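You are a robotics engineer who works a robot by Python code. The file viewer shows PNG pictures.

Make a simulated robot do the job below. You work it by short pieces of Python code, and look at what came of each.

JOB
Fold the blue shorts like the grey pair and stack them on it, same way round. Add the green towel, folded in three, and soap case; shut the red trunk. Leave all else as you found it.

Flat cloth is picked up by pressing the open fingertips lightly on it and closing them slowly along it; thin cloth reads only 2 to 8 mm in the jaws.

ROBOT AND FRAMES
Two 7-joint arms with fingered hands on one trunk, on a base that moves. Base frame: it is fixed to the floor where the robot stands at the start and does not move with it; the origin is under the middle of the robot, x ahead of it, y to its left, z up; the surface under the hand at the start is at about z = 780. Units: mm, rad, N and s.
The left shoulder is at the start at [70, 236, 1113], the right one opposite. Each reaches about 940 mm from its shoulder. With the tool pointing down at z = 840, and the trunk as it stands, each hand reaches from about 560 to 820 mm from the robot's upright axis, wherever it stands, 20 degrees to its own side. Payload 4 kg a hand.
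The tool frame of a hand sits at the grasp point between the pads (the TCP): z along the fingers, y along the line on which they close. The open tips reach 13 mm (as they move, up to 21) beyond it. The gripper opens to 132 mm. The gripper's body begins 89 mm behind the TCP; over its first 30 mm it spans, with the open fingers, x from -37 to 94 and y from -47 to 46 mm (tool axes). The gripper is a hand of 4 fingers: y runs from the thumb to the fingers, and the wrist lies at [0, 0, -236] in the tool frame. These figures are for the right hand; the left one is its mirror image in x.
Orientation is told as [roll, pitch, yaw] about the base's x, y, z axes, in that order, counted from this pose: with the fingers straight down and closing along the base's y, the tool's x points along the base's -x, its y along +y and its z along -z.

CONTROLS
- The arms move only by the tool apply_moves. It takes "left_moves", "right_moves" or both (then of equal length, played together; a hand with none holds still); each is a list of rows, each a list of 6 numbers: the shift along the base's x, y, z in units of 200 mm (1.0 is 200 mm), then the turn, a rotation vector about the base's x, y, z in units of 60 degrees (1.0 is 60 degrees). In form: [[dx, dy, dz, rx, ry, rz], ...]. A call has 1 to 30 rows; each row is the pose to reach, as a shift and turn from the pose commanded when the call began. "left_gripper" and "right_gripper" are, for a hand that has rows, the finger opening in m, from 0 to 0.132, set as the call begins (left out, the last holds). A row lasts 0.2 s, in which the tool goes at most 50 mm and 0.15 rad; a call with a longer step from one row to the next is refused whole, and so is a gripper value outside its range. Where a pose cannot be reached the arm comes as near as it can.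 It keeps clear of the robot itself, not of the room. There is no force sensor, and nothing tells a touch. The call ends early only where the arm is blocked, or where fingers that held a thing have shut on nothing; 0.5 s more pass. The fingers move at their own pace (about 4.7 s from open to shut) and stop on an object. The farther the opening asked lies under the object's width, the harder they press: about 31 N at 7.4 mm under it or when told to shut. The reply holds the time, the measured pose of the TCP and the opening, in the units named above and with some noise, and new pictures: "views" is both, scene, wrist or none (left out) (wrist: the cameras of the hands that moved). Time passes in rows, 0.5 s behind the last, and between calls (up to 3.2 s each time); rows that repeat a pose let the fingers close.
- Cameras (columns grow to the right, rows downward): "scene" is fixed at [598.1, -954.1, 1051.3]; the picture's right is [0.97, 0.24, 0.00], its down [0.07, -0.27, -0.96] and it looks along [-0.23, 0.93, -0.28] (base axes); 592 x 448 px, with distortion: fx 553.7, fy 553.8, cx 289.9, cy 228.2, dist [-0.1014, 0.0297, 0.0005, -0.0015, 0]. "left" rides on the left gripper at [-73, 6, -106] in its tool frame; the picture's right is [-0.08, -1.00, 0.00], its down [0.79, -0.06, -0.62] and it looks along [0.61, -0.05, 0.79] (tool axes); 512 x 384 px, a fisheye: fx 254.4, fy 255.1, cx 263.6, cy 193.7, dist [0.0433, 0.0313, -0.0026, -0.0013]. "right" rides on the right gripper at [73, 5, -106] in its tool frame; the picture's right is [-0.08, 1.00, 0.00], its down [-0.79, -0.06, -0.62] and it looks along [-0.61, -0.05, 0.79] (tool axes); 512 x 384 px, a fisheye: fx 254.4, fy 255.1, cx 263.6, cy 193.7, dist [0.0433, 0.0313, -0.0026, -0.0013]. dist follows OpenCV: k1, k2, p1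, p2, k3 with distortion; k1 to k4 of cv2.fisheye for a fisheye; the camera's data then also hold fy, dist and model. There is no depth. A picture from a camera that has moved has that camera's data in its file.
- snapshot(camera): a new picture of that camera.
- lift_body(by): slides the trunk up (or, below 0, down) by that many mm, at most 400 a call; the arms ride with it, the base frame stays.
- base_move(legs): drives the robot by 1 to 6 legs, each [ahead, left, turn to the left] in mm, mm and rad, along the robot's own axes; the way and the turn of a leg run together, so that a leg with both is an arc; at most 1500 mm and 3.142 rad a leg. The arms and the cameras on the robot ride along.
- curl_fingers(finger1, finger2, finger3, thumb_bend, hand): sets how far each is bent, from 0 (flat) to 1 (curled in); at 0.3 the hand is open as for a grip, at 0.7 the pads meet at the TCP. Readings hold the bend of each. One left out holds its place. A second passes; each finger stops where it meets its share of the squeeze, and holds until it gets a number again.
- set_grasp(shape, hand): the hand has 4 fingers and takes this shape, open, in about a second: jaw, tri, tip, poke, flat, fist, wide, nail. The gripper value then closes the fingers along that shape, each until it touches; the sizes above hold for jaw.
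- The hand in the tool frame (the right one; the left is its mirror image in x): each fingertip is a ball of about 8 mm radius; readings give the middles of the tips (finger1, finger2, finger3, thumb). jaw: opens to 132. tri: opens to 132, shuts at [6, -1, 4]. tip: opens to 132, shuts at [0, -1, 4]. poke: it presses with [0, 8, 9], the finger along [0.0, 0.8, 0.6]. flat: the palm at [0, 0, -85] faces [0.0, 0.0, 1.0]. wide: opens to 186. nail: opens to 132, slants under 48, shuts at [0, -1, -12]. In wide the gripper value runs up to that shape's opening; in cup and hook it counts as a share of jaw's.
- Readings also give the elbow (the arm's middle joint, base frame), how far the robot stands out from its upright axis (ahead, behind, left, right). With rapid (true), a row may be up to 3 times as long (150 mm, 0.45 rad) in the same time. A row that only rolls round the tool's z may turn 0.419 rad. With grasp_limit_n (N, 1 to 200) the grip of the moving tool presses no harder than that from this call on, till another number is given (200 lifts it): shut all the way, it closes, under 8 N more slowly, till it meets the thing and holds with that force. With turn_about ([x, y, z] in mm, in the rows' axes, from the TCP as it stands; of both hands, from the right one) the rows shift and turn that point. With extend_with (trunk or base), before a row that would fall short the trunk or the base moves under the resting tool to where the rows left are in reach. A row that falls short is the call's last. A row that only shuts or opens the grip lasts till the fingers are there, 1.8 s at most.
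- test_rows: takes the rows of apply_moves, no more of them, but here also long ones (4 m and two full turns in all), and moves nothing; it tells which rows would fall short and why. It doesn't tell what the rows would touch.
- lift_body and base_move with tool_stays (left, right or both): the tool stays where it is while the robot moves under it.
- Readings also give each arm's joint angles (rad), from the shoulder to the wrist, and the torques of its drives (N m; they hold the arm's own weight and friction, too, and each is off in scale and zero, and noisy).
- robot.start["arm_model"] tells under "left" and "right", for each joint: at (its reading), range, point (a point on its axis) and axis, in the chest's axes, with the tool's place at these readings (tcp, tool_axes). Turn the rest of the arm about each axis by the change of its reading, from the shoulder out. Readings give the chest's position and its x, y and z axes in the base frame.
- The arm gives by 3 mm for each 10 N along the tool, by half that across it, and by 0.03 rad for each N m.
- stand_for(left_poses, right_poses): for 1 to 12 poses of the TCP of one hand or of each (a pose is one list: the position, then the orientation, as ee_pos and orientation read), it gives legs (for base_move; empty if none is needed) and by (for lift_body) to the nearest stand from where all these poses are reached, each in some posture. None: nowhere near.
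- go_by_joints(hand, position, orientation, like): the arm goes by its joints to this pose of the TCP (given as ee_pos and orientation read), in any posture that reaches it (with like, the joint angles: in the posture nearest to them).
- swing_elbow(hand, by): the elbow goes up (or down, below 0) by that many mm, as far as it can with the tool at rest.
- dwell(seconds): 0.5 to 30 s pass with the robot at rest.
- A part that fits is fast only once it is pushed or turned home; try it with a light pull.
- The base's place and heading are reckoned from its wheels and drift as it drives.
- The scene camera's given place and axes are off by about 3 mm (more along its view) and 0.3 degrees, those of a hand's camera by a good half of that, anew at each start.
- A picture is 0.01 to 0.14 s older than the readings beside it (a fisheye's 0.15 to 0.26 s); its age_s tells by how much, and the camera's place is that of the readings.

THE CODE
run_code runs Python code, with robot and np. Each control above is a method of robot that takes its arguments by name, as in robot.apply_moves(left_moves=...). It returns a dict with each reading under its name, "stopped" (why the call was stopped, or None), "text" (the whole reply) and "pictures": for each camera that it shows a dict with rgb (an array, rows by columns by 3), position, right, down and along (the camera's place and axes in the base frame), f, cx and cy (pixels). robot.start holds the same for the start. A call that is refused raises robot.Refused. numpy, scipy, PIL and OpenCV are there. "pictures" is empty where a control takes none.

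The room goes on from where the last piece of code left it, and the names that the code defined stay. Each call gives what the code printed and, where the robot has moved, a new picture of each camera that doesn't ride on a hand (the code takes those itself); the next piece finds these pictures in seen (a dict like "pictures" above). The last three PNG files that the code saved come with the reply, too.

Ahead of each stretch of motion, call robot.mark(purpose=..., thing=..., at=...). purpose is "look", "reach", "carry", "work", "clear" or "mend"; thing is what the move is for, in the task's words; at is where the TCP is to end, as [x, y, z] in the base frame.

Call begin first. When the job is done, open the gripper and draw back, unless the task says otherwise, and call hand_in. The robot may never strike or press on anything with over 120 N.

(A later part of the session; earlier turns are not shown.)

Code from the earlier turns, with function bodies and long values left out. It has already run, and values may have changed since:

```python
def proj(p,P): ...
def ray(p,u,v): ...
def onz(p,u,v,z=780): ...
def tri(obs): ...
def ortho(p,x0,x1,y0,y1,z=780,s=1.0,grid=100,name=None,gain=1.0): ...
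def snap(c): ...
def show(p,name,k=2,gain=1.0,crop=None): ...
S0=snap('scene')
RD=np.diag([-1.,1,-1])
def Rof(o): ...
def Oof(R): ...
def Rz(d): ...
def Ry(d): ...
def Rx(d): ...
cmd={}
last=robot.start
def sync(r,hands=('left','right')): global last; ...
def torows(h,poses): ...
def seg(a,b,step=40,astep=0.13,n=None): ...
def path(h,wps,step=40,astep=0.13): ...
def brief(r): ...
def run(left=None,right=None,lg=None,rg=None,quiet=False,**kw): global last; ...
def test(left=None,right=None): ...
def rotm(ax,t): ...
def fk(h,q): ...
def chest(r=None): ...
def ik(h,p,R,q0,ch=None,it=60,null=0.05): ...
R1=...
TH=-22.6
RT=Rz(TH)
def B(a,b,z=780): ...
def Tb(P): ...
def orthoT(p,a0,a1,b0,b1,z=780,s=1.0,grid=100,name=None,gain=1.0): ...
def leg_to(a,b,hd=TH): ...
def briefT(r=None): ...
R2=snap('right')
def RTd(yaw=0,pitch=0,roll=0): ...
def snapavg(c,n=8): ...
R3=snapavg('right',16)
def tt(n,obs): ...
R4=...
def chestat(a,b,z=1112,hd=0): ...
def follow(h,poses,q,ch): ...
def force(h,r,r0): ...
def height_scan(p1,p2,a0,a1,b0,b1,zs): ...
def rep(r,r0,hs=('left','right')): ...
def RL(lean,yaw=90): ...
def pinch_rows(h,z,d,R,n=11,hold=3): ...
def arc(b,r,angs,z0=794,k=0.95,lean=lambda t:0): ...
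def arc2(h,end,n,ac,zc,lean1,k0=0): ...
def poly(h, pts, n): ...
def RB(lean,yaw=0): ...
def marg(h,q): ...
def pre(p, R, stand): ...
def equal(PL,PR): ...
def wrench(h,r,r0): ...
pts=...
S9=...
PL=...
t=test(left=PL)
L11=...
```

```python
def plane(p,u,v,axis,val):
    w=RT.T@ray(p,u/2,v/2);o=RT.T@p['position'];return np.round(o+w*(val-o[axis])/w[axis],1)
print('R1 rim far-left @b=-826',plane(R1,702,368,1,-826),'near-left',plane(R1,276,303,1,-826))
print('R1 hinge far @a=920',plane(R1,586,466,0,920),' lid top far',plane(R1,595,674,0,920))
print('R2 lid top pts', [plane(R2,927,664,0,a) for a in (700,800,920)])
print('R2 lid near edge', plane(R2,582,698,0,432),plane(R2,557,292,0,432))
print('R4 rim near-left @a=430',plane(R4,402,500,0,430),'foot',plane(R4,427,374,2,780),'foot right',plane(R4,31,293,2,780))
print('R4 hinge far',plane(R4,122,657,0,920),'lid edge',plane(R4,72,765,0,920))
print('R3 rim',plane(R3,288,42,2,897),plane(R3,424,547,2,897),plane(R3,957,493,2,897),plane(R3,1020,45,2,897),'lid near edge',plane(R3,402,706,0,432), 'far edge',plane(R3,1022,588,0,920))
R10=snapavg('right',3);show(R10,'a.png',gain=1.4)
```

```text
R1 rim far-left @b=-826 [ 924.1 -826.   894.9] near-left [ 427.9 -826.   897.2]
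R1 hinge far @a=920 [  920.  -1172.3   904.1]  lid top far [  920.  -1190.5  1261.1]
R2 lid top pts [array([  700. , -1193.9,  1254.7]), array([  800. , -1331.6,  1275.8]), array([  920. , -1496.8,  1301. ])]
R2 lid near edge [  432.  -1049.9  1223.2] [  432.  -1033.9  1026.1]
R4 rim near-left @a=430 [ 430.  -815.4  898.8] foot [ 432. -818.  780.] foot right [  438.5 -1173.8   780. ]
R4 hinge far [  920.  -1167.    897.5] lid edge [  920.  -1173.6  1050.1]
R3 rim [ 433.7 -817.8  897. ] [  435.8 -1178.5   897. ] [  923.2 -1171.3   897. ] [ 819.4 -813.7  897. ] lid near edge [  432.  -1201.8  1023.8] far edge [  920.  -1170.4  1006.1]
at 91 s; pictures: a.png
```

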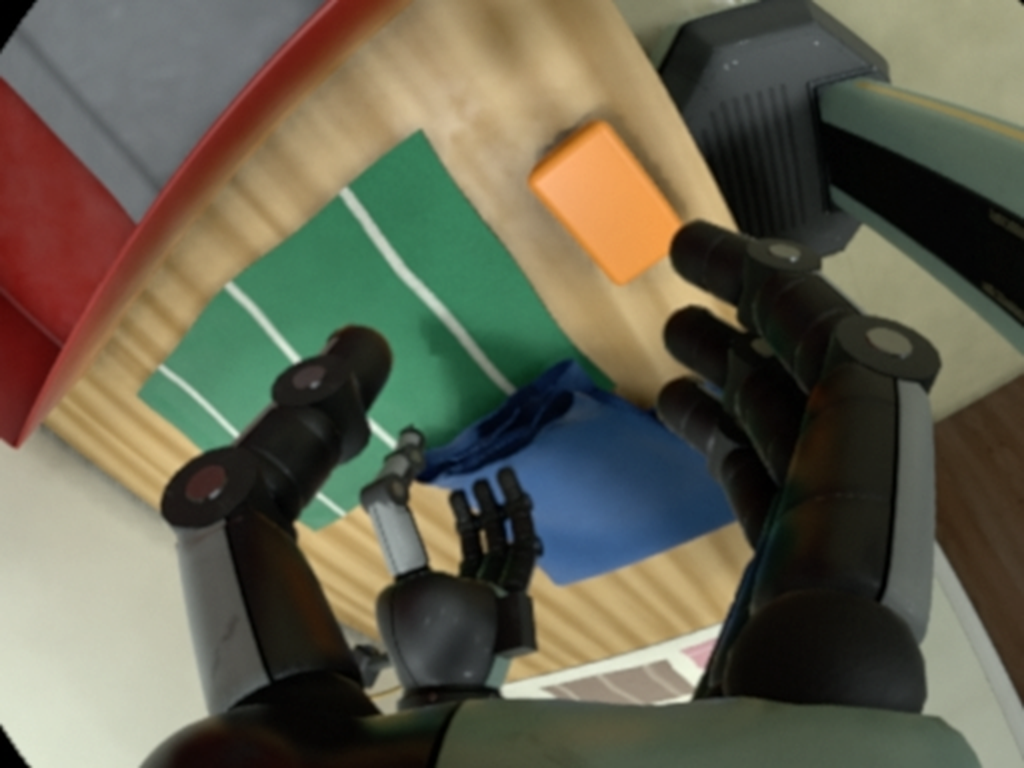

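```python
PL=seg(cmd['left'],(B(668,-292,865),RB(-8)),n=9);PR=seg(cmd['right'],(B(500,-292,865),RB(-8)),n=12)
PL,PR=equal(PL,PR)
print([round(np.linalg.norm(a[0]-b[0])) for a,b in zip(PL,PR)])
t=test(left=PL,right=PR)
if 'every row' in t['text']:
    robot.mark(purpose='reach',thing='blue shorts',at=list(PL[-1][0]))
    r=run(left=PL,right=PR,lg=50,rg=50);briefT()
    L12=snapavg('left',3);R12=snapavg('right',3)
    orthoT(L12,380,780,-600,-180,z=795,s=0.5,grid=50,name='a.png',gain=1.4)
    orthoT(R12,380,780,-600,-180,z=795,s=0.5,grid=50,name='b.png',gain=1.4)
```

```text
[232, 227, 222, 218, 215, 212, 209, 207, 206, 187, 174, 168]
every row is in reach
left fingertips at the last pose, as now bent (base frame): [[539.0, -503.0, 855.0], [518.0, -494.0, 855.0], [496.0, -485.0, 855.0], [489.0, -561.0, 866.0]]
right fingertips at the last pose, as now bent (base frame): [[345.0, -413.0, 854.0], [367.0, -422.0, 854.0], [388.0, -431.0, 854.0], [333.0, -502.0, 868.0]]
t 94.4 stopped None base [-5.4, -374.1, -0.609] chest z 1274.1
  left [504.6, -525.1, 864.4] [ -8.1   0.1 -22.7] w 49.7 q [ 1.76  0.64 -2.17  1.85 -0.93  0.04 -1.76] elb [ 532. -235. 1313.]
  right [350.4, -459.7, 865.0] [ -8.    0.1 -22.7] w 50.0 q [ 1.7  -0.39 -1.99  1.6  -1.24  0.13  1.77] elb [ 264. -655. 1300.]
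baseT [ 138.8 -347.4] -12.29 L [ 667.6 -290.9  864.4] R [ 500.2 -289.7  865. ]
at 94 s; pictures: scene, a.png, b.png
```

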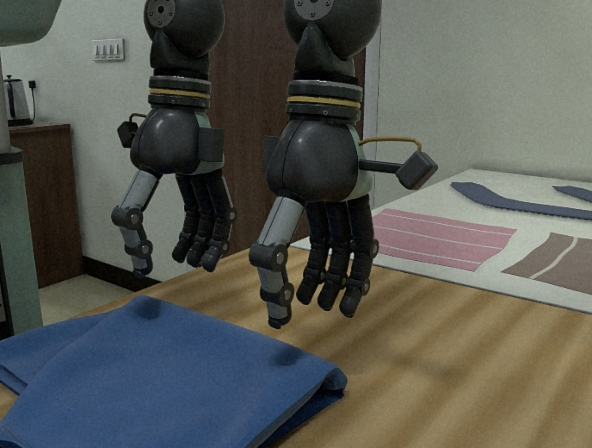

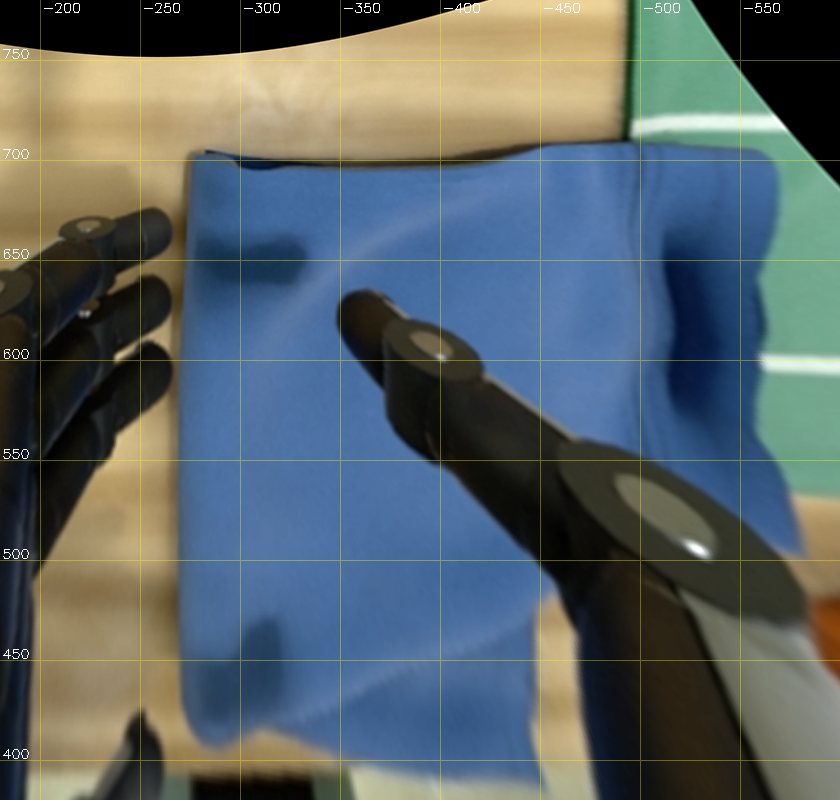

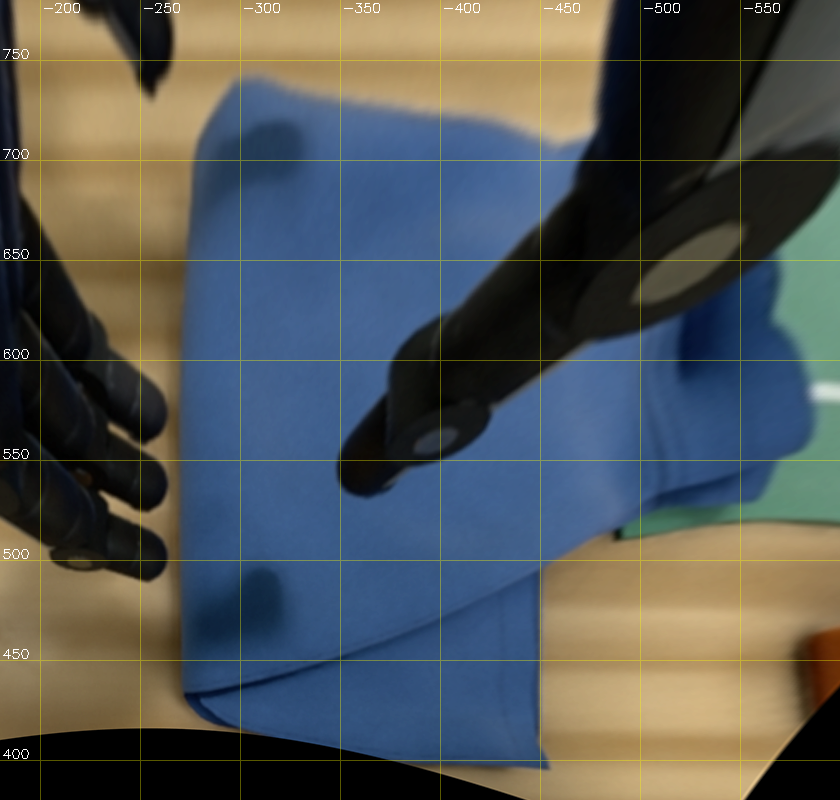

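```python
PL=path('left',[(B(663,-292,812),RB(-8),18)]);PR=path('right',[(B(497,-292,812),RB(-8),18)])
PL2=[(B(663,-292,z),RB(-8)) for z in (806,801,797)];PR2=[(B(497,-292,z),RB(-8)) for z in (806,801,797)]
t=test(left=PL+PL2,right=PR+PR2)
if 'every row' in t['text']:
    r0=run(left=PL,right=PR,quiet=True)
    r=run(left=PL2,right=PR2);rep(r,r0)
    show(snapavg('left',3),'a.png',gain=1.4);show(snapavg('right',3),'b.png',gain=1.4)
```

```text
every row is in reach
left fingertips at the last pose, as now bent (base frame): [[533.0, -504.0, 787.0], [512.0, -495.0, 787.0], [491.0, -486.0, 787.0], [486.0, -557.0, 798.0]]
right fingertips at the last pose, as now bent (base frame): [[339.0, -421.0, 787.0], [360.0, -430.0, 788.0], [381.0, -439.0, 788.0], [334.0, -492.0, 799.0]]
t 97.2 stopped None base [-5.4, -374.1, -0.609] chest z 1272.5
  left [500.0, -524.5, 799.2] [ -8.1   0.  -22.7] w 49.7 q [ 1.61  0.6  -2.17  1.76 -0.86 -0.04 -1.82] elb [ 533. -248. 1267.]
  right [347.3, -459.1, 797.8] [ -8.    0.1 -22.6] w 50.0 q [ 1.53 -0.41 -2.08  1.48 -1.21  0.02  1.7 ] elb [ 265. -647. 1244.]
left [ 663.2 -292.1  799.2] cmd [ 663. -292.  797.] F [ 0.7 -0.6  4.1] w 49.7 tips [[-23.1, 33.7, 5.6], [0.1, 32.1, 4.5], [22.9, 32.1, 4.5], [-0.4, -34.8, 3.7]]
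right [ 497.1 -290.4  797.8] cmd [ 497. -292.  797.] F [ 1.1 -0.4  0.8] w 50.0 tips [[22.9, 33.5, 5.9], [0.4, 32.6, 5.1], [-23.0, 33.3, 5.4], [-0.4, -35.0, 3.2]]
at 97 s; pictures: scene, a.png, b.png
```

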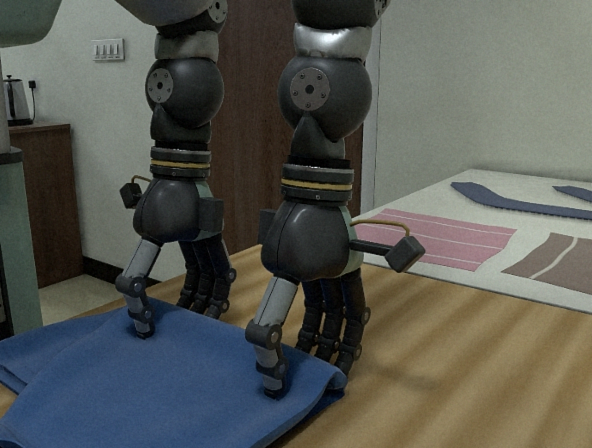

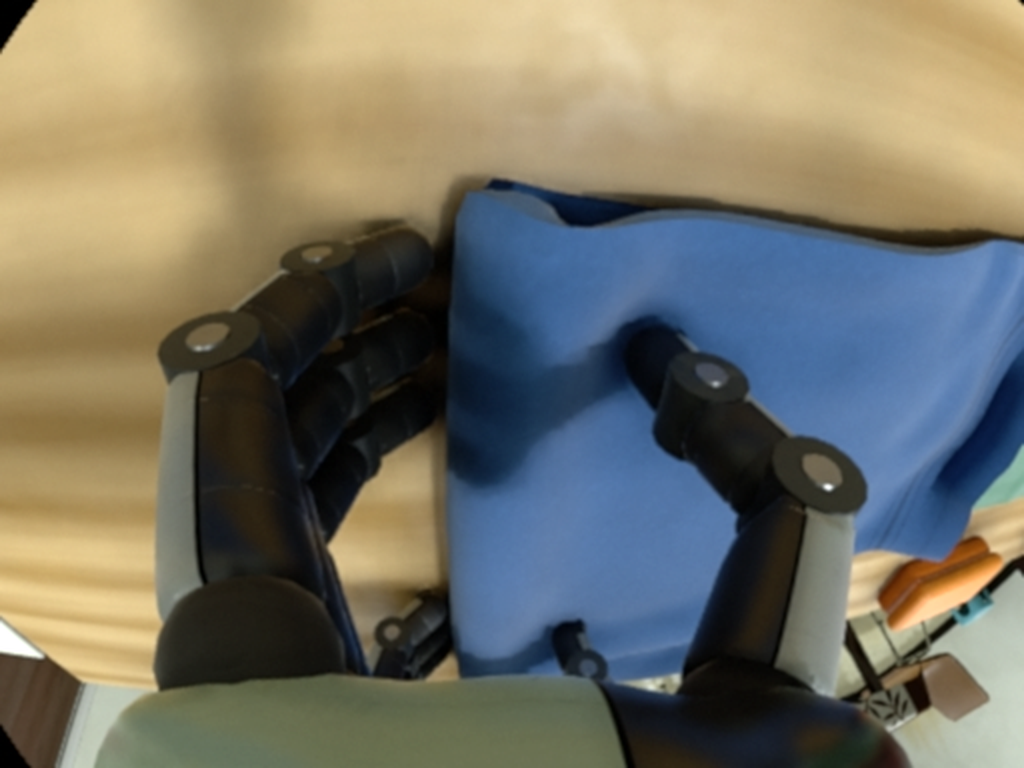

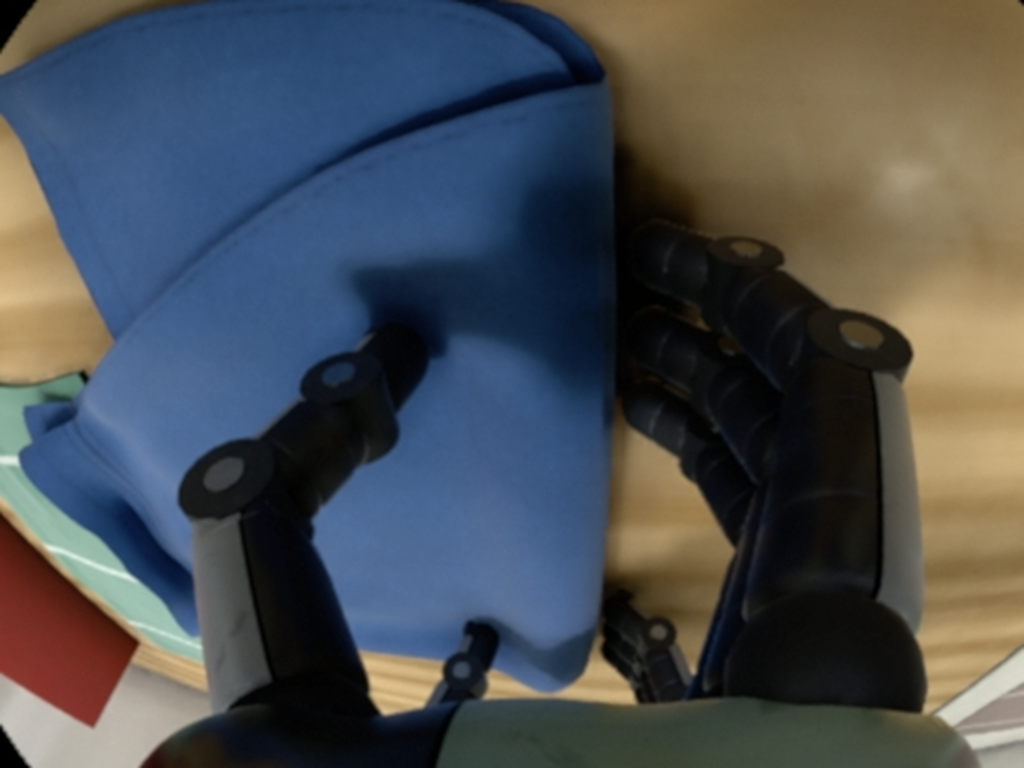

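```python
def pinch2(h,z,d,l0,l1,f=RB,n=6,hold=7):
    p=RT.T@cmd[h][0]
    rows=[(B(p[0]+d[0]*(i+1)/n,p[1]+d[1]*(i+1)/n,z),f(l0+(l1-l0)*(i+1)/n)) for i in range(n)]
    return rows+[rows[-1]]*hold
r=run(left=pinch2('left',795,(0,-20),-8,-5),right=pinch2('right',793,(0,-20),-8,-5),lg=0,rg=0,quiet=True);rep(r,r0)
show(snapavg('left',3),'a.png',gain=1.4);show(snapavg('right',3),'b.png',gain=1.4)
```

```text
left [ 662.  -310.9  798.4] cmd [ 663. -312.  795.] F [-1.3  1.   5.4] w 11.1 tips [[-22.7, 2.7, 6.8], [0.9, 5.4, 7.4], [22.9, 9.2, 6.8], [-0.2, -26.2, 3.5]]
right [ 498.  -309.3  796.6] cmd [ 497. -312.  793.] F [2.3 2.1 6. ] w 14.0 tips [[22.6, 2.8, 2.9], [-1.2, 10.9, 3.6], [-23.5, 9.3, 3.4], [0.3, -13.2, -0.5]]
at 101 s; pictures: scene, a.png, b.png
```

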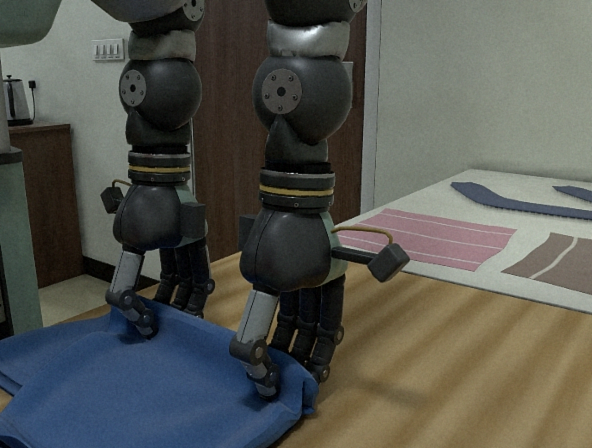

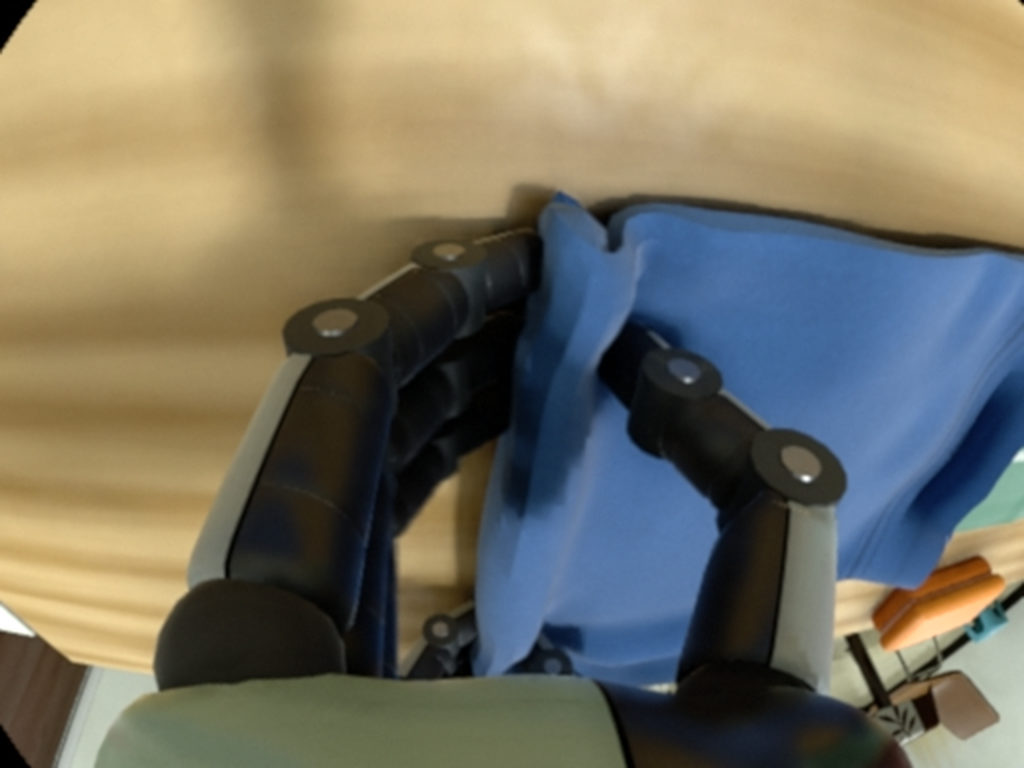

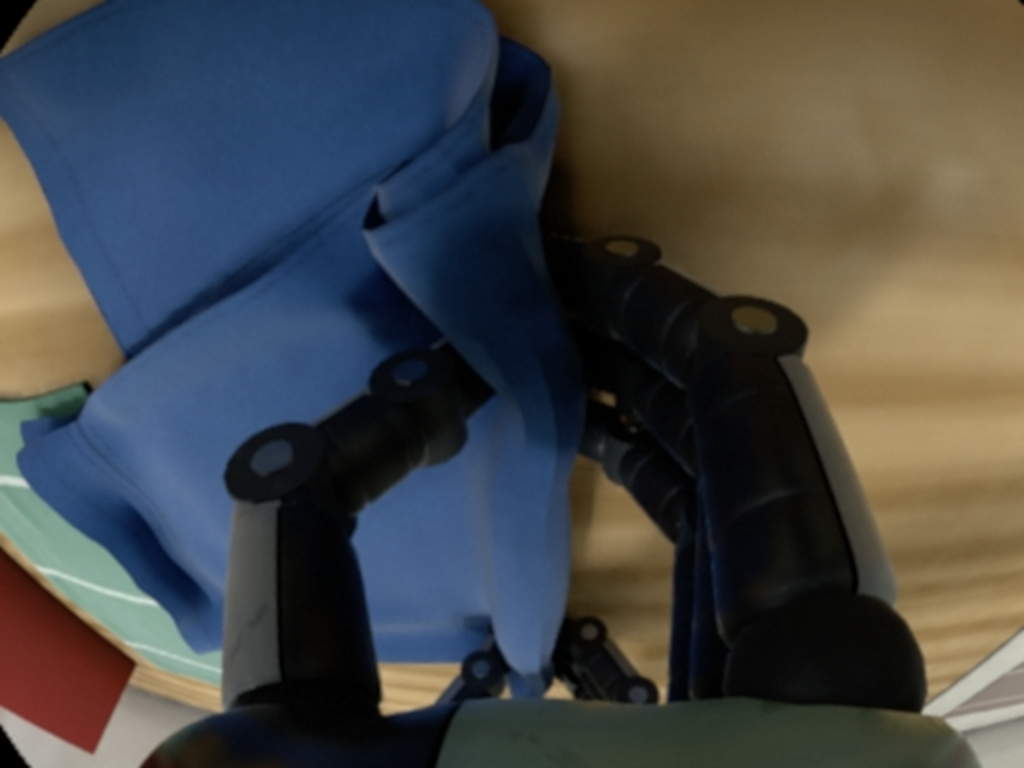

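```python
HW=83
def pair(ma,mb,z,ang,lean=0,dz=2):
    M=Rz(ang);d=M@[HW,0,0];R=RT@M@Rx(lean)@RD
    return (B(ma+d[0],mb+d[1],z),R),(B(ma-d[0],mb-d[1],z-dz),R)
key=[(580,-312,795,0,-5),(580,-314,815,0,-5),(580,-330,870,0,-3),(582,-365,950,0,0),(586,-400,1030,0,0),(592,-420,1090,8,0),(660,-465,1165,102.7,0)]
nn=[2,3,3,3,2,13]
rows=[]
for k0,k1,n in zip(key[:-1],key[1:],nn):
    for i in range(1,n+1): rows.append(np.array(k0)+(np.array(k1)-np.array(k0))*i/n)
PP=[pair(*x) for x in rows];PL=[p[0] for p in PP];PR=[p[1] for p in PP]
t=test(left=PL,right=PR)
if 'every row' in t['text']:
    robot.mark(purpose='carry',thing='blue shorts',at=list(PL[-1][0]))
    r=run(left=PL[:11],right=PR[:11])
    show(snapavg('scene',3),'c.png',gain=1.5)
    show(snapavg('left',3),'a.png',gain=1.4);show(snapavg('right',3),'b.png',gain=1.4)
```

```text
every row is in reach
left fingertips at the last pose, as now bent (base frame): [[451.0, -579.0, 1161.0], [443.0, -601.0, 1160.0], [441.0, -624.0, 1162.0], [464.0, -604.0, 1163.0]]
right fingertips at the last pose, as now bent (base frame): [[410.0, -786.0, 1160.0], [407.0, -762.0, 1159.0], [413.0, -739.0, 1159.0], [430.0, -766.0, 1163.0]]
t 104.1 stopped None base [-5.4, -374.1, -0.609] chest z 1274.9
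  left [461.5, -627.2, 1029.2] [  0.    0.3 -22.6] w 8.9 q [ 2.02  0.27 -1.99  1.69 -1.23  0.4  -1.54] elb [ 481. -344. 1413.]
  right [311.8, -562.8, 1029.2] [  0.2  -0.1 -22.6] w 11.3 q [ 2.03  0.13 -1.78  2.09 -1.21  0.32  1.76] elb [ 170. -800. 1424.]
at 106 s; pictures: scene, c.png, a.png, b.png
```

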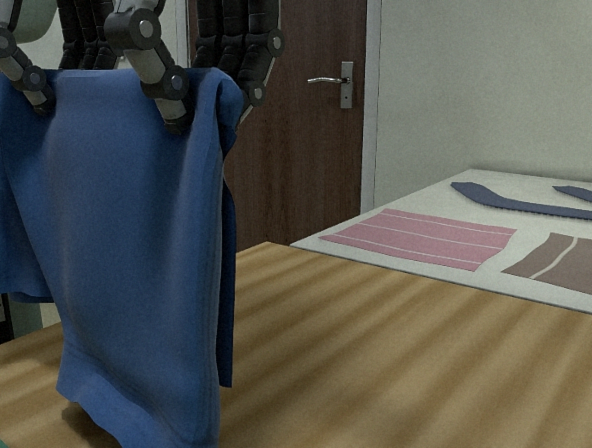

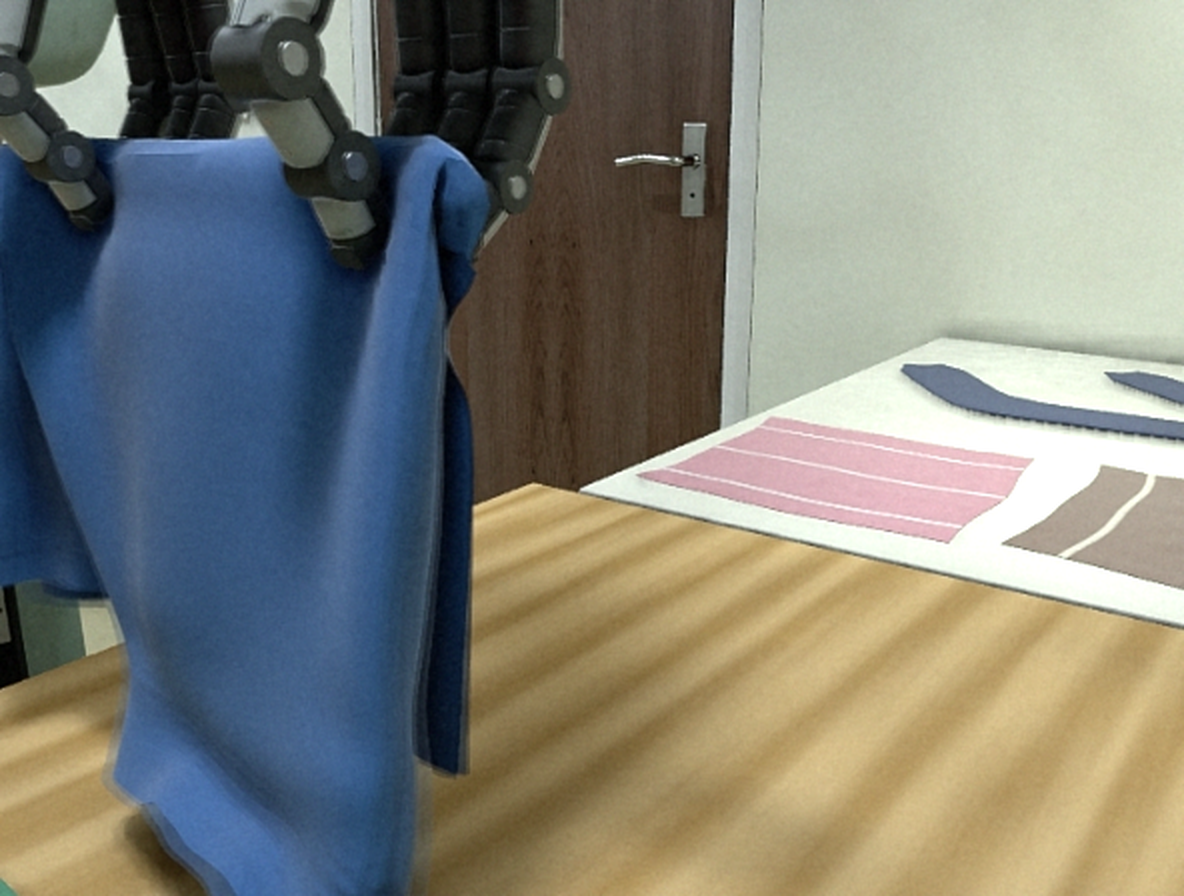

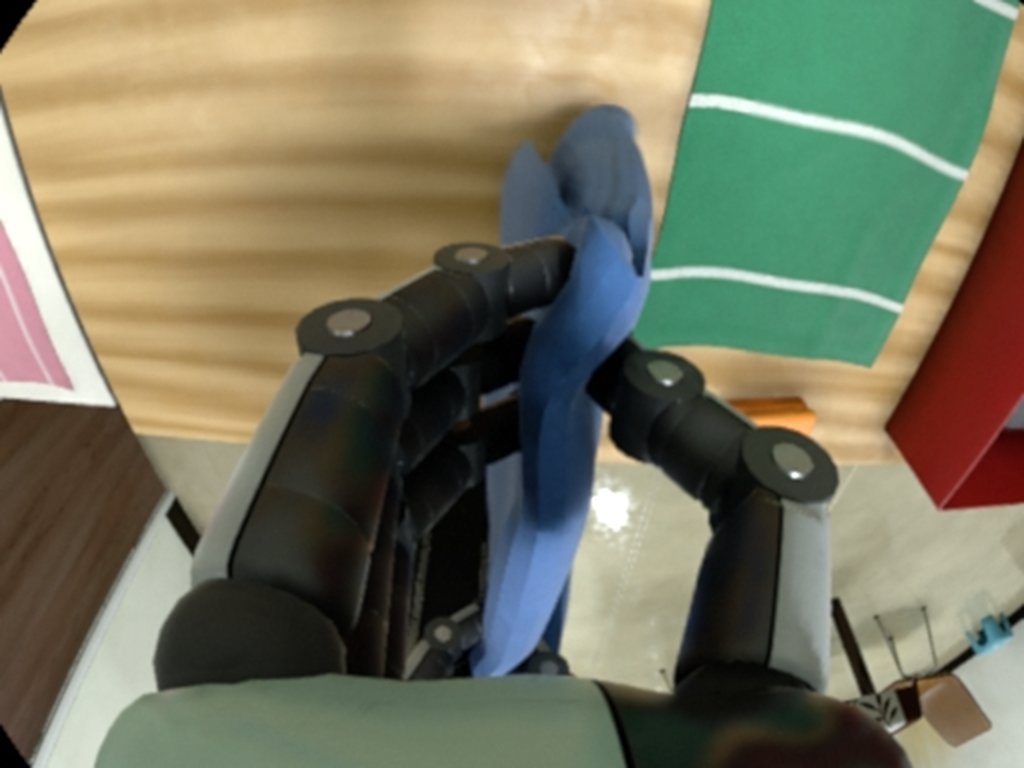

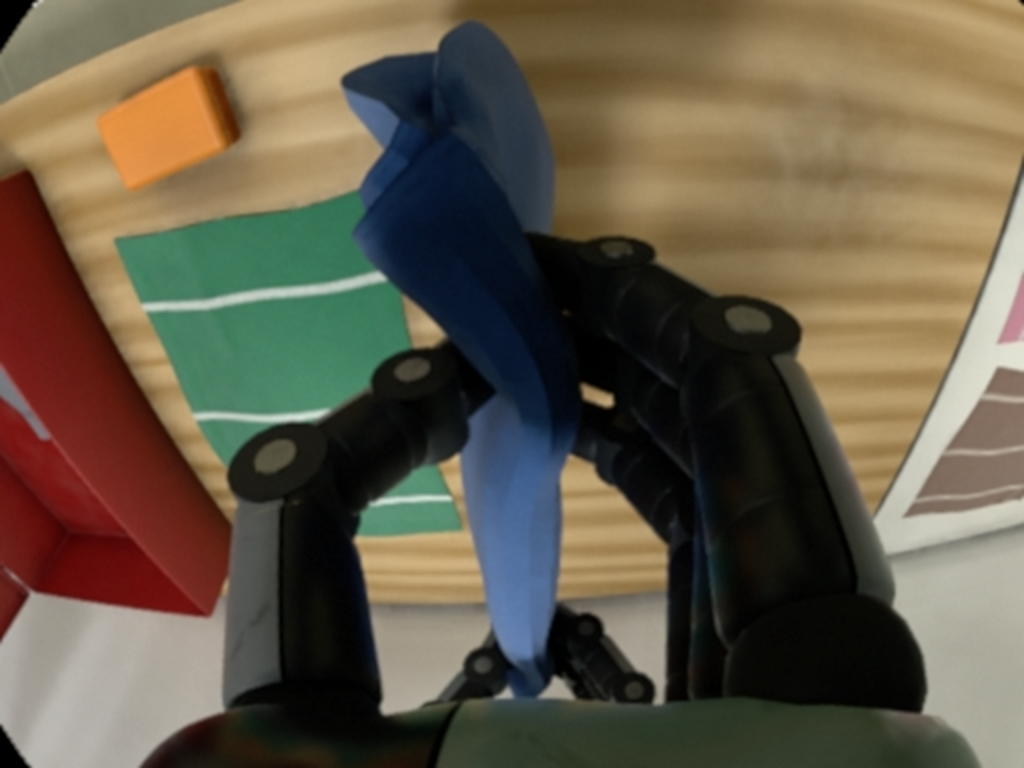

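```python
r=run(left=PL[11:],right=PR[11:])
def lid_dist(P):
    # distance from the open lid (plate with lip)
    a=np.clip(P[0],428,925);z=np.clip(P[2],898,1262);b=-1168-(z-898)*0.03
    return np.linalg.norm(np.array(P)-[a,min(b,max(P[1],b-25)),z])
def arm_clear(pts,tp):
    Q=[RT.T@x for x in list(pts[2:])+[tp]];out=[]
    for a,b in zip(Q[:-1],Q[1:]): out.append(min(lid_dist(a+(b-a)*t) for t in np.linspace(0,1,10)))
    return np.round(out)
qL=last['left_joint angles'];qR=last['right_joint angles']
for st in [(130,-690,-25),(130,-660,-28),(140,-640,-30)]:
    ch=chestat(st[0],st[1],1274,st[2]);print(st)
    for ma,z,ln in [(715,1165,0),(715,1020,0),(640,950,-8),(515,860,-15)]:
        pl,pr=pair(ma,-962,z,90,ln)
        q,e,ea,pts=ik('left',*pl,qL,ch,it=100);q2,e2,ea2,pts2=ik('right',*pr,qR,ch,it=100)
        print('  L',round(e),marg('left',q),'R',round(e2),marg('right',q2),Tb(pts2[3]),arm_clear(pts2,pr[0]))
print(np.round(RT.T@pair(0,0,0,90,-15)[0][1][:,2],2))
```

```text
t 111.3 stopped None base [-5.4, -374.1, -0.609] chest z 1274.2
  left [444.5, -601.5, 1164.6] [ 0.1 -0.1 80.1] w 8.1 q [ 2.39  0.28 -2.04  1.76 -1.22  0.72  0.27] elb [ 427. -302. 1513.]
  right [417.1, -763.2, 1163.4] [-0.1  0.2 80.2] w 10.3 q [ 2.39  0.16 -2.26  1.51 -1.11  0.83 -0.74] elb [ 108. -778. 1515.]
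(130, -690, -25)
  L 0 0.2 R 40 0.02 [ 401.4 -978.9 1434.7] [264. 266. 209. 181. 131.]
  L 0 0.25 R 0 0.2 [  418.5 -1032.9  1357.2] [175. 175. 134. 132. 127.]
  L 0 0.28 R 0 0.31 [  349.1 -1163.7  1332.4] [107.  73. 131. 130. 125.]
  L 0 0.25 R 0 0.38 [  249.5 -1243.1  1244.5] [183.  67. 110. 127. 123.]
(130, -660, -28)
  L 0 0.19 R 89 0.02 [ 382.1 -958.4 1443.5] [289. 286. 231. 210. 131.]
  L 0 0.24 R 0 0.12 [ 415.6 -981.4 1337.9] [212. 197. 134. 132. 127.]
  L 0 0.28 R 0 0.31 [  335.2 -1133.8  1328.5] [123.  90. 131. 130. 125.]
  L 0 0.25 R 0 0.4 [  225.  -1216.4  1244.3] [203.  82. 111. 127. 123.]
(140, -640, -30)
  L 0 0.19 R 94 0.02 [ 379.6 -949.1 1446.1] [298. 288. 232. 213. 131.]
  L 0 0.24 R 0 0.07 [ 416.4 -965.6 1334.8] [226. 198. 134. 132. 127.]
  L 0 0.28 R 0 0.31 [  330.2 -1119.3  1327.3] [132.  99. 131. 130. 125.]
  L 0 0.25 R 0 0.4 [  212.8 -1200.4  1243.8] [215.  88. 111. 127. 123.]
[ 0.26 -0.   -0.97]
at 111 s; pictures: scene
```

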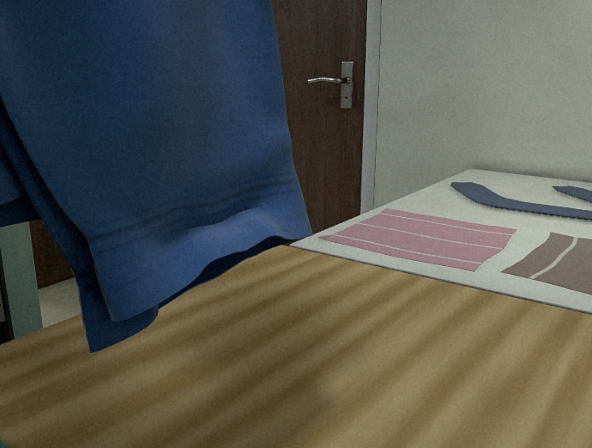

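```python
st=(145,-660,-27)
robot.mark(purpose='carry',thing='blue shorts',at=list(B(620,-825,1165)))
r=robot.base_move(legs=[leg_to(st[0],st[1],TH+st[2])]);sync(r);brief(r);briefT()
L13=snapavg('left',3);R13=snapavg('right',3)
show(R13,'c.png',gain=1.5)
orthoT(L13,380,980,-1250,-700,z=790,s=0.7,grid=50,name='a.png',gain=1.5)
orthoT(R13,380,980,-1250,-700,z=790,s=0.7,grid=50,name='b.png',gain=1.5)
```

```text
t 114.1 stopped None base [-116.6, -666.1, -0.853] chest z 1274.1
  left [261.6, -998.4, 1164.4] [-0.1 -0.1 65.7] w 8.1 q [ 2.39  0.29 -2.04  1.76 -1.22  0.72  0.27] elb [ 320. -702. 1513.]
  right [194.3, -1148.6, 1162.6] [ 0.1  0.  65.7] w 10.0 q [ 2.39  0.16 -2.26  1.51 -1.11  0.83 -0.74] elb [ -107. -1084.  1514.]
baseT [ 148.3 -659.8] -26.27 L [ 625.2 -821.2 1164.4] R [ 620.8 -985.7 1162.6]
at 115 s; pictures: scene, c.png, a.png, b.png
```

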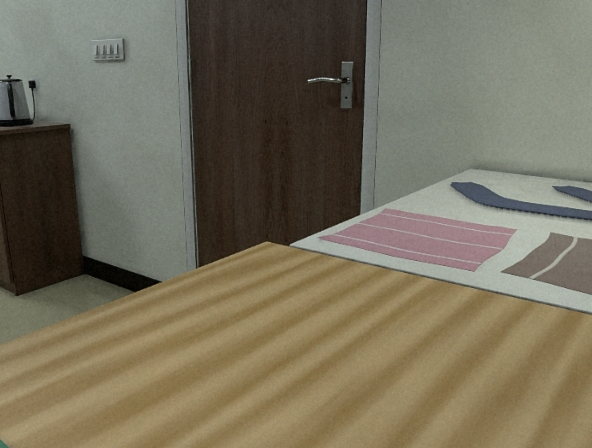

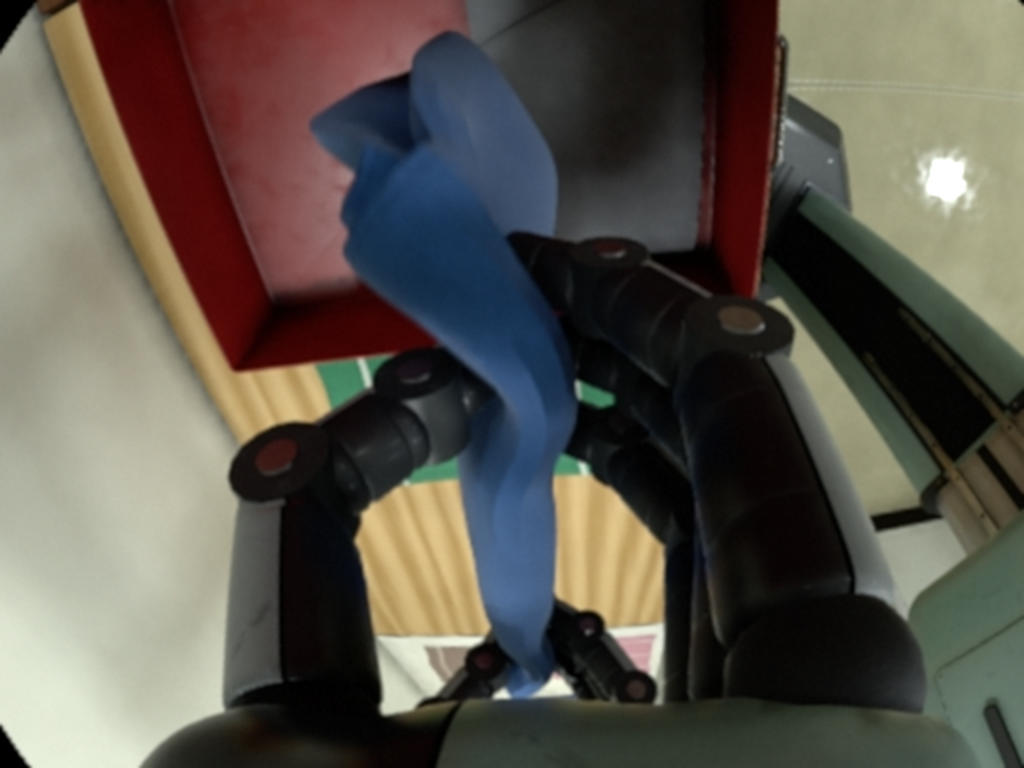

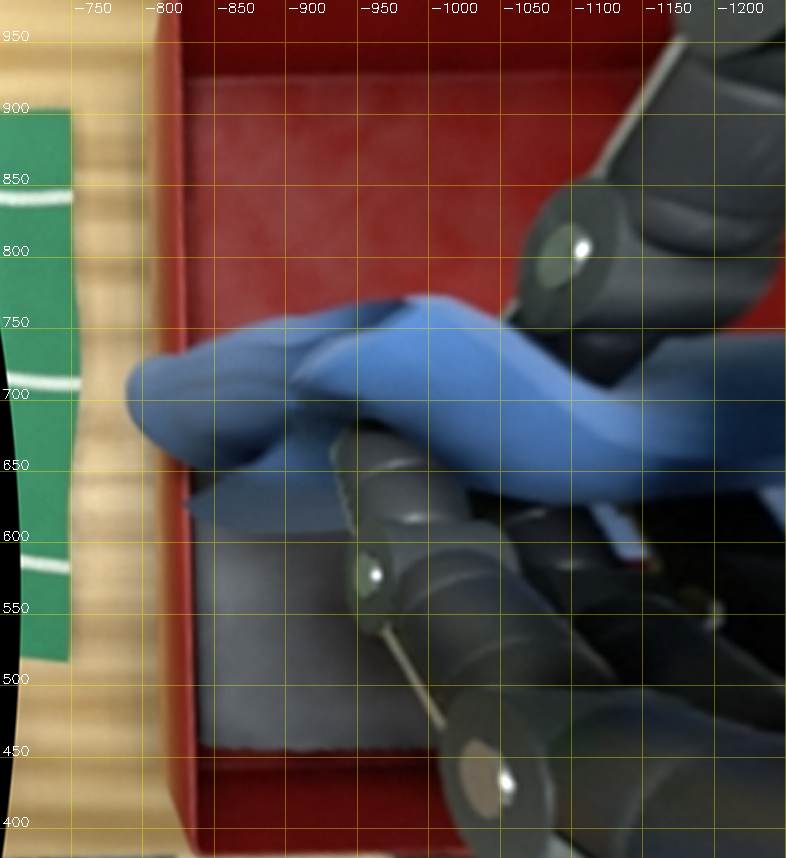

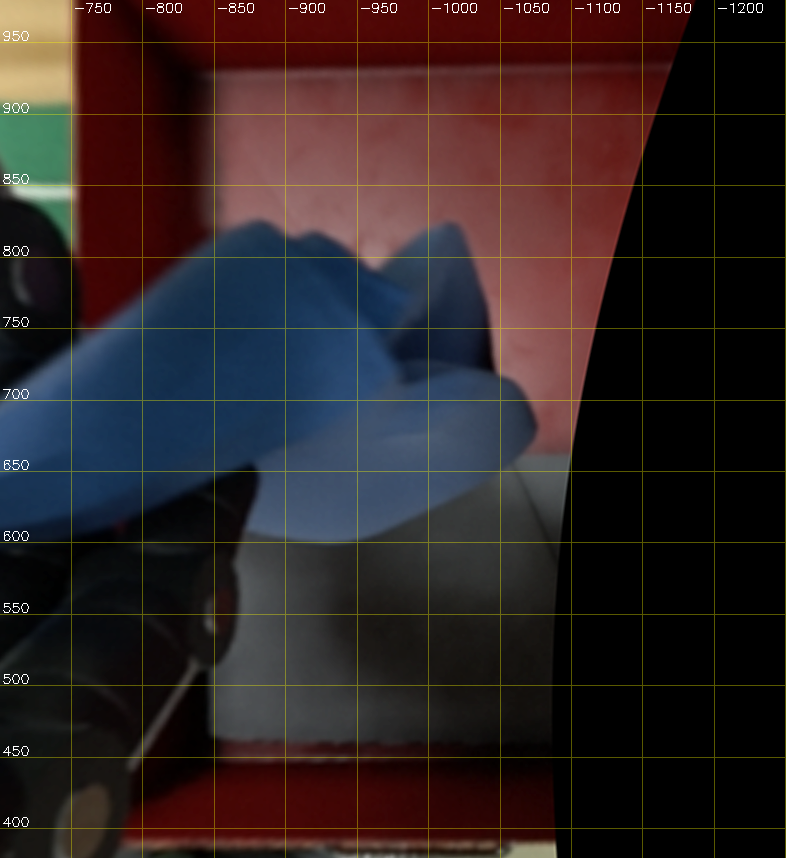

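```python
def keyrows(key,nn):
    rows=[]
    for k0,k1,n in zip(key[:-1],key[1:],nn):
        for i in range(1,n+1): rows.append(np.array(k0,float)+(np.array(k1)-np.array(k0))*i/n)
    return rows
HW=82.5
key=[(623,-903.5,1164,88.4,0),(668,-968,1150,90.5,0),(695,-970,1035,90.5,0),(662,-970,968,90.5,-2),(610,-970,925,90.5,-5)]
rows=keyrows(key,[4,5,4,4])
PP=[pair(*x) for x in rows];PL=[p[0] for p in PP];PR=[p[1] for p in PP]
t=test(left=PL,right=PR)
if 'every row' in t['text']:
    robot.mark(purpose='carry',thing='blue shorts',at=list(pair(522,-970,858,90.5)[0][0]))
    r=run(left=PL[:9],right=PR[:9]);briefT()
    c,C=chest();tp,tR,pts,_=fk('right',r['right_joint angles']);print(arm_clear(pts@C.T+c,C@tp+c),Tb(r['right_elbow']))
    L13=snapavg('left',3);R13=snapavg('right',3)
    show(R13,'c.png',gain=1.6)
    orthoT(L13,380,980,-1250,-700,z=795,s=0.7,grid=50,name='a.png',gain=1.5)
    orthoT(R13,380,980,-1250,-700,z=795,s=0.7,grid=50,name='b.png',gain=1.7)
```

```text
every row is in reach
left fingertips at the last pose, as now bent (base frame): [[234.0, -1032.0, 922.0], [220.0, -1052.0, 920.0], [214.0, -1074.0, 922.0], [239.0, -1059.0, 925.0]]
right fingertips at the last pose, as now bent (base frame): [[151.0, -1226.0, 919.0], [150.0, -1201.0, 919.0], [164.0, -1182.0, 920.0], [171.0, -1210.0, 925.0]]
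t 117.6 stopped None base [-116.5, -666.1, -0.853] chest z 1274.0
  left [299.8, -1084.9, 1034.9] [ 0.3  0.1 67.7] w 8.1 q [ 2.08  0.1  -2.18  1.42 -1.1   0.58  0.19] elb [ 319. -795. 1428.]
  right [238.5, -1237.2, 1033.7] [ 0.1  0.1 67.9] w 10.0 q [ 2.01  0.08 -2.31  1.09 -1.13  0.7  -1.03] elb [  -39. -1121.  1404.]
baseT [ 148.4 -659.7] -26.27 L [ 693.7 -886.4 1034.9] R [  695.6 -1050.5  1033.7]
[195. 186. 133. 131. 125.] [  394.8 -1050.1  1404. ]
at 118 s; pictures: scene, c.png, a.png, b.png
```

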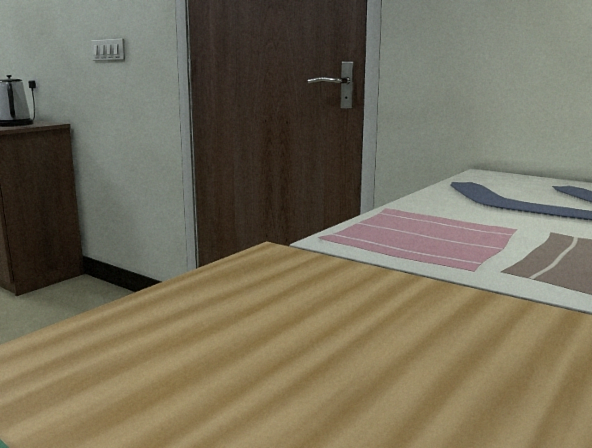

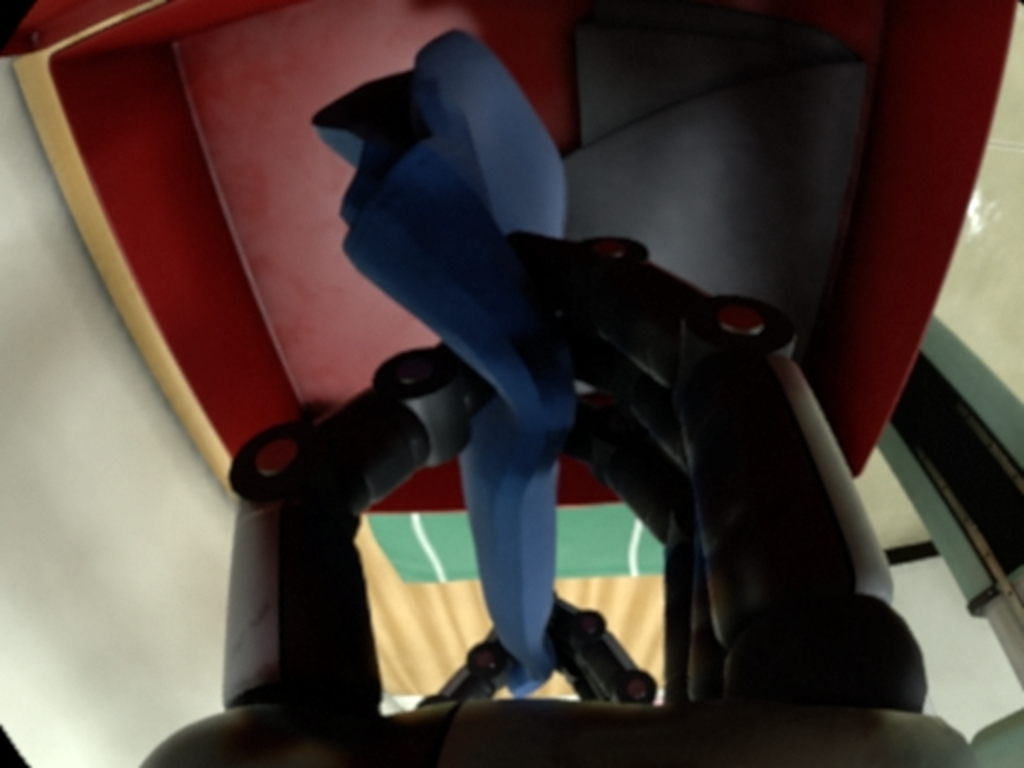

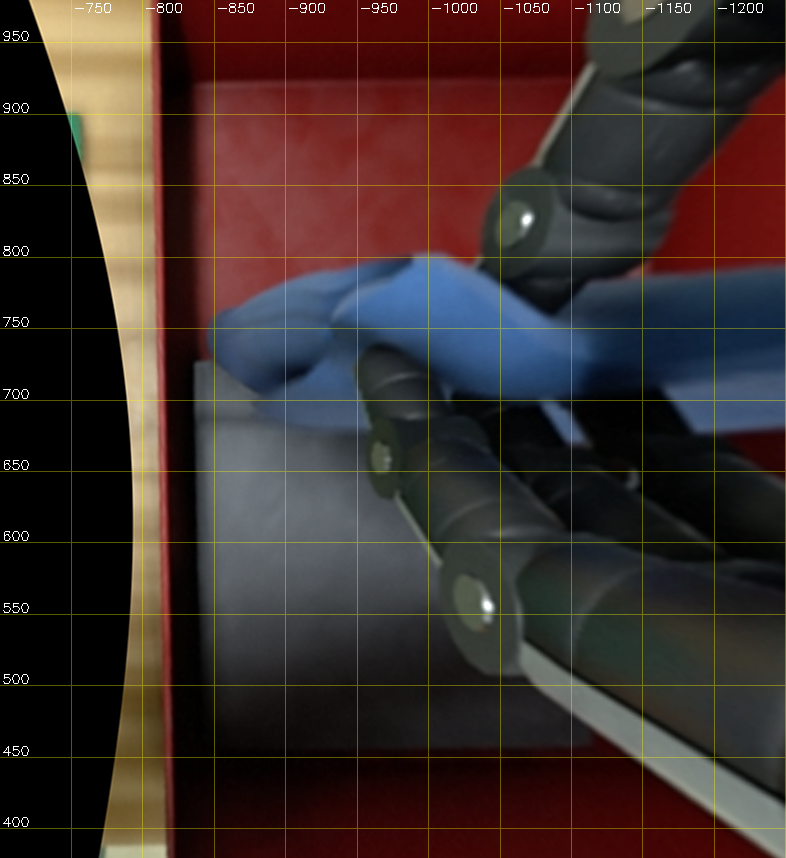

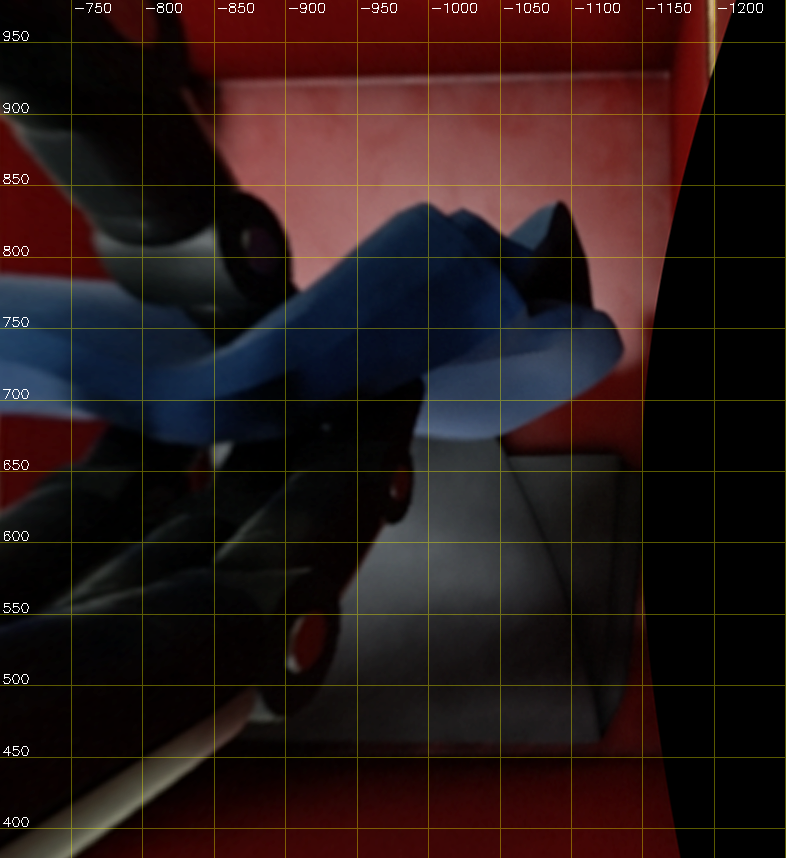

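```python
key=[(695,-970,1035,90.5,0),(680,-964,1010,90.7,0),(655,-964,968,90.7,-2),(600,-965,920,90.7,-5),(548,-966,880,90.7,-7)]
rows=keyrows(key,[2,3,5,5])
PP=[pair(*x) for x in rows];PL=[p[0] for p in PP];PR=[p[1] for p in PP]
t=test(left=PL,right=PR)
if 'every row' in t['text']:
    r=run(left=PL[:10],right=PR[:10]);briefT()
    c,C=chest();tp,tR,pts,_=fk('right',r['right_joint angles']);print(arm_clear(pts@C.T+c,C@tp+c),Tb(r['right_elbow']))
    L13=snapavg('left',3);R13=snapavg('right',3)
    show(R13,'c.png',gain=2);show(L13,'a.png',gain=1.6)
```

```text
every row is in reach
left fingertips at the last pose, as now bent (base frame): [[178.0, -1005.0, 878.0], [165.0, -1024.0, 875.0], [158.0, -1046.0, 877.0], [184.0, -1032.0, 881.0]]
right fingertips at the last pose, as now bent (base frame): [[96.0, -1199.0, 874.0], [95.0, -1174.0, 873.0], [109.0, -1155.0, 875.0], [116.0, -1182.0, 880.0]]
t 122.1 stopped None base [-116.5, -666.1, -0.853] chest z 1274.6
  left [213.3, -1044.2, 920.5] [-5.   0.1 68. ] w 8.1 q [ 1.93  0.05 -2.16  1.72 -1.01  0.19  0.54] elb [ 318. -822. 1380.]
  right [152.6, -1197.5, 918.5] [-4.9  0.2 68.1] w 10.0 q [ 1.9   0.42 -2.22  1.66 -0.98  0.19 -0.82] elb [ -129. -1191.  1362.]
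baseT [ 148.4 -659.7] -26.27 L [ 598.2 -882.   920.5] R [  601.1 -1046.9   918.5]
[135.  90. 132. 130. 124.] [  338.8 -1149.3  1362. ]
at 122 s; pictures: scene, c.png, a.png
```

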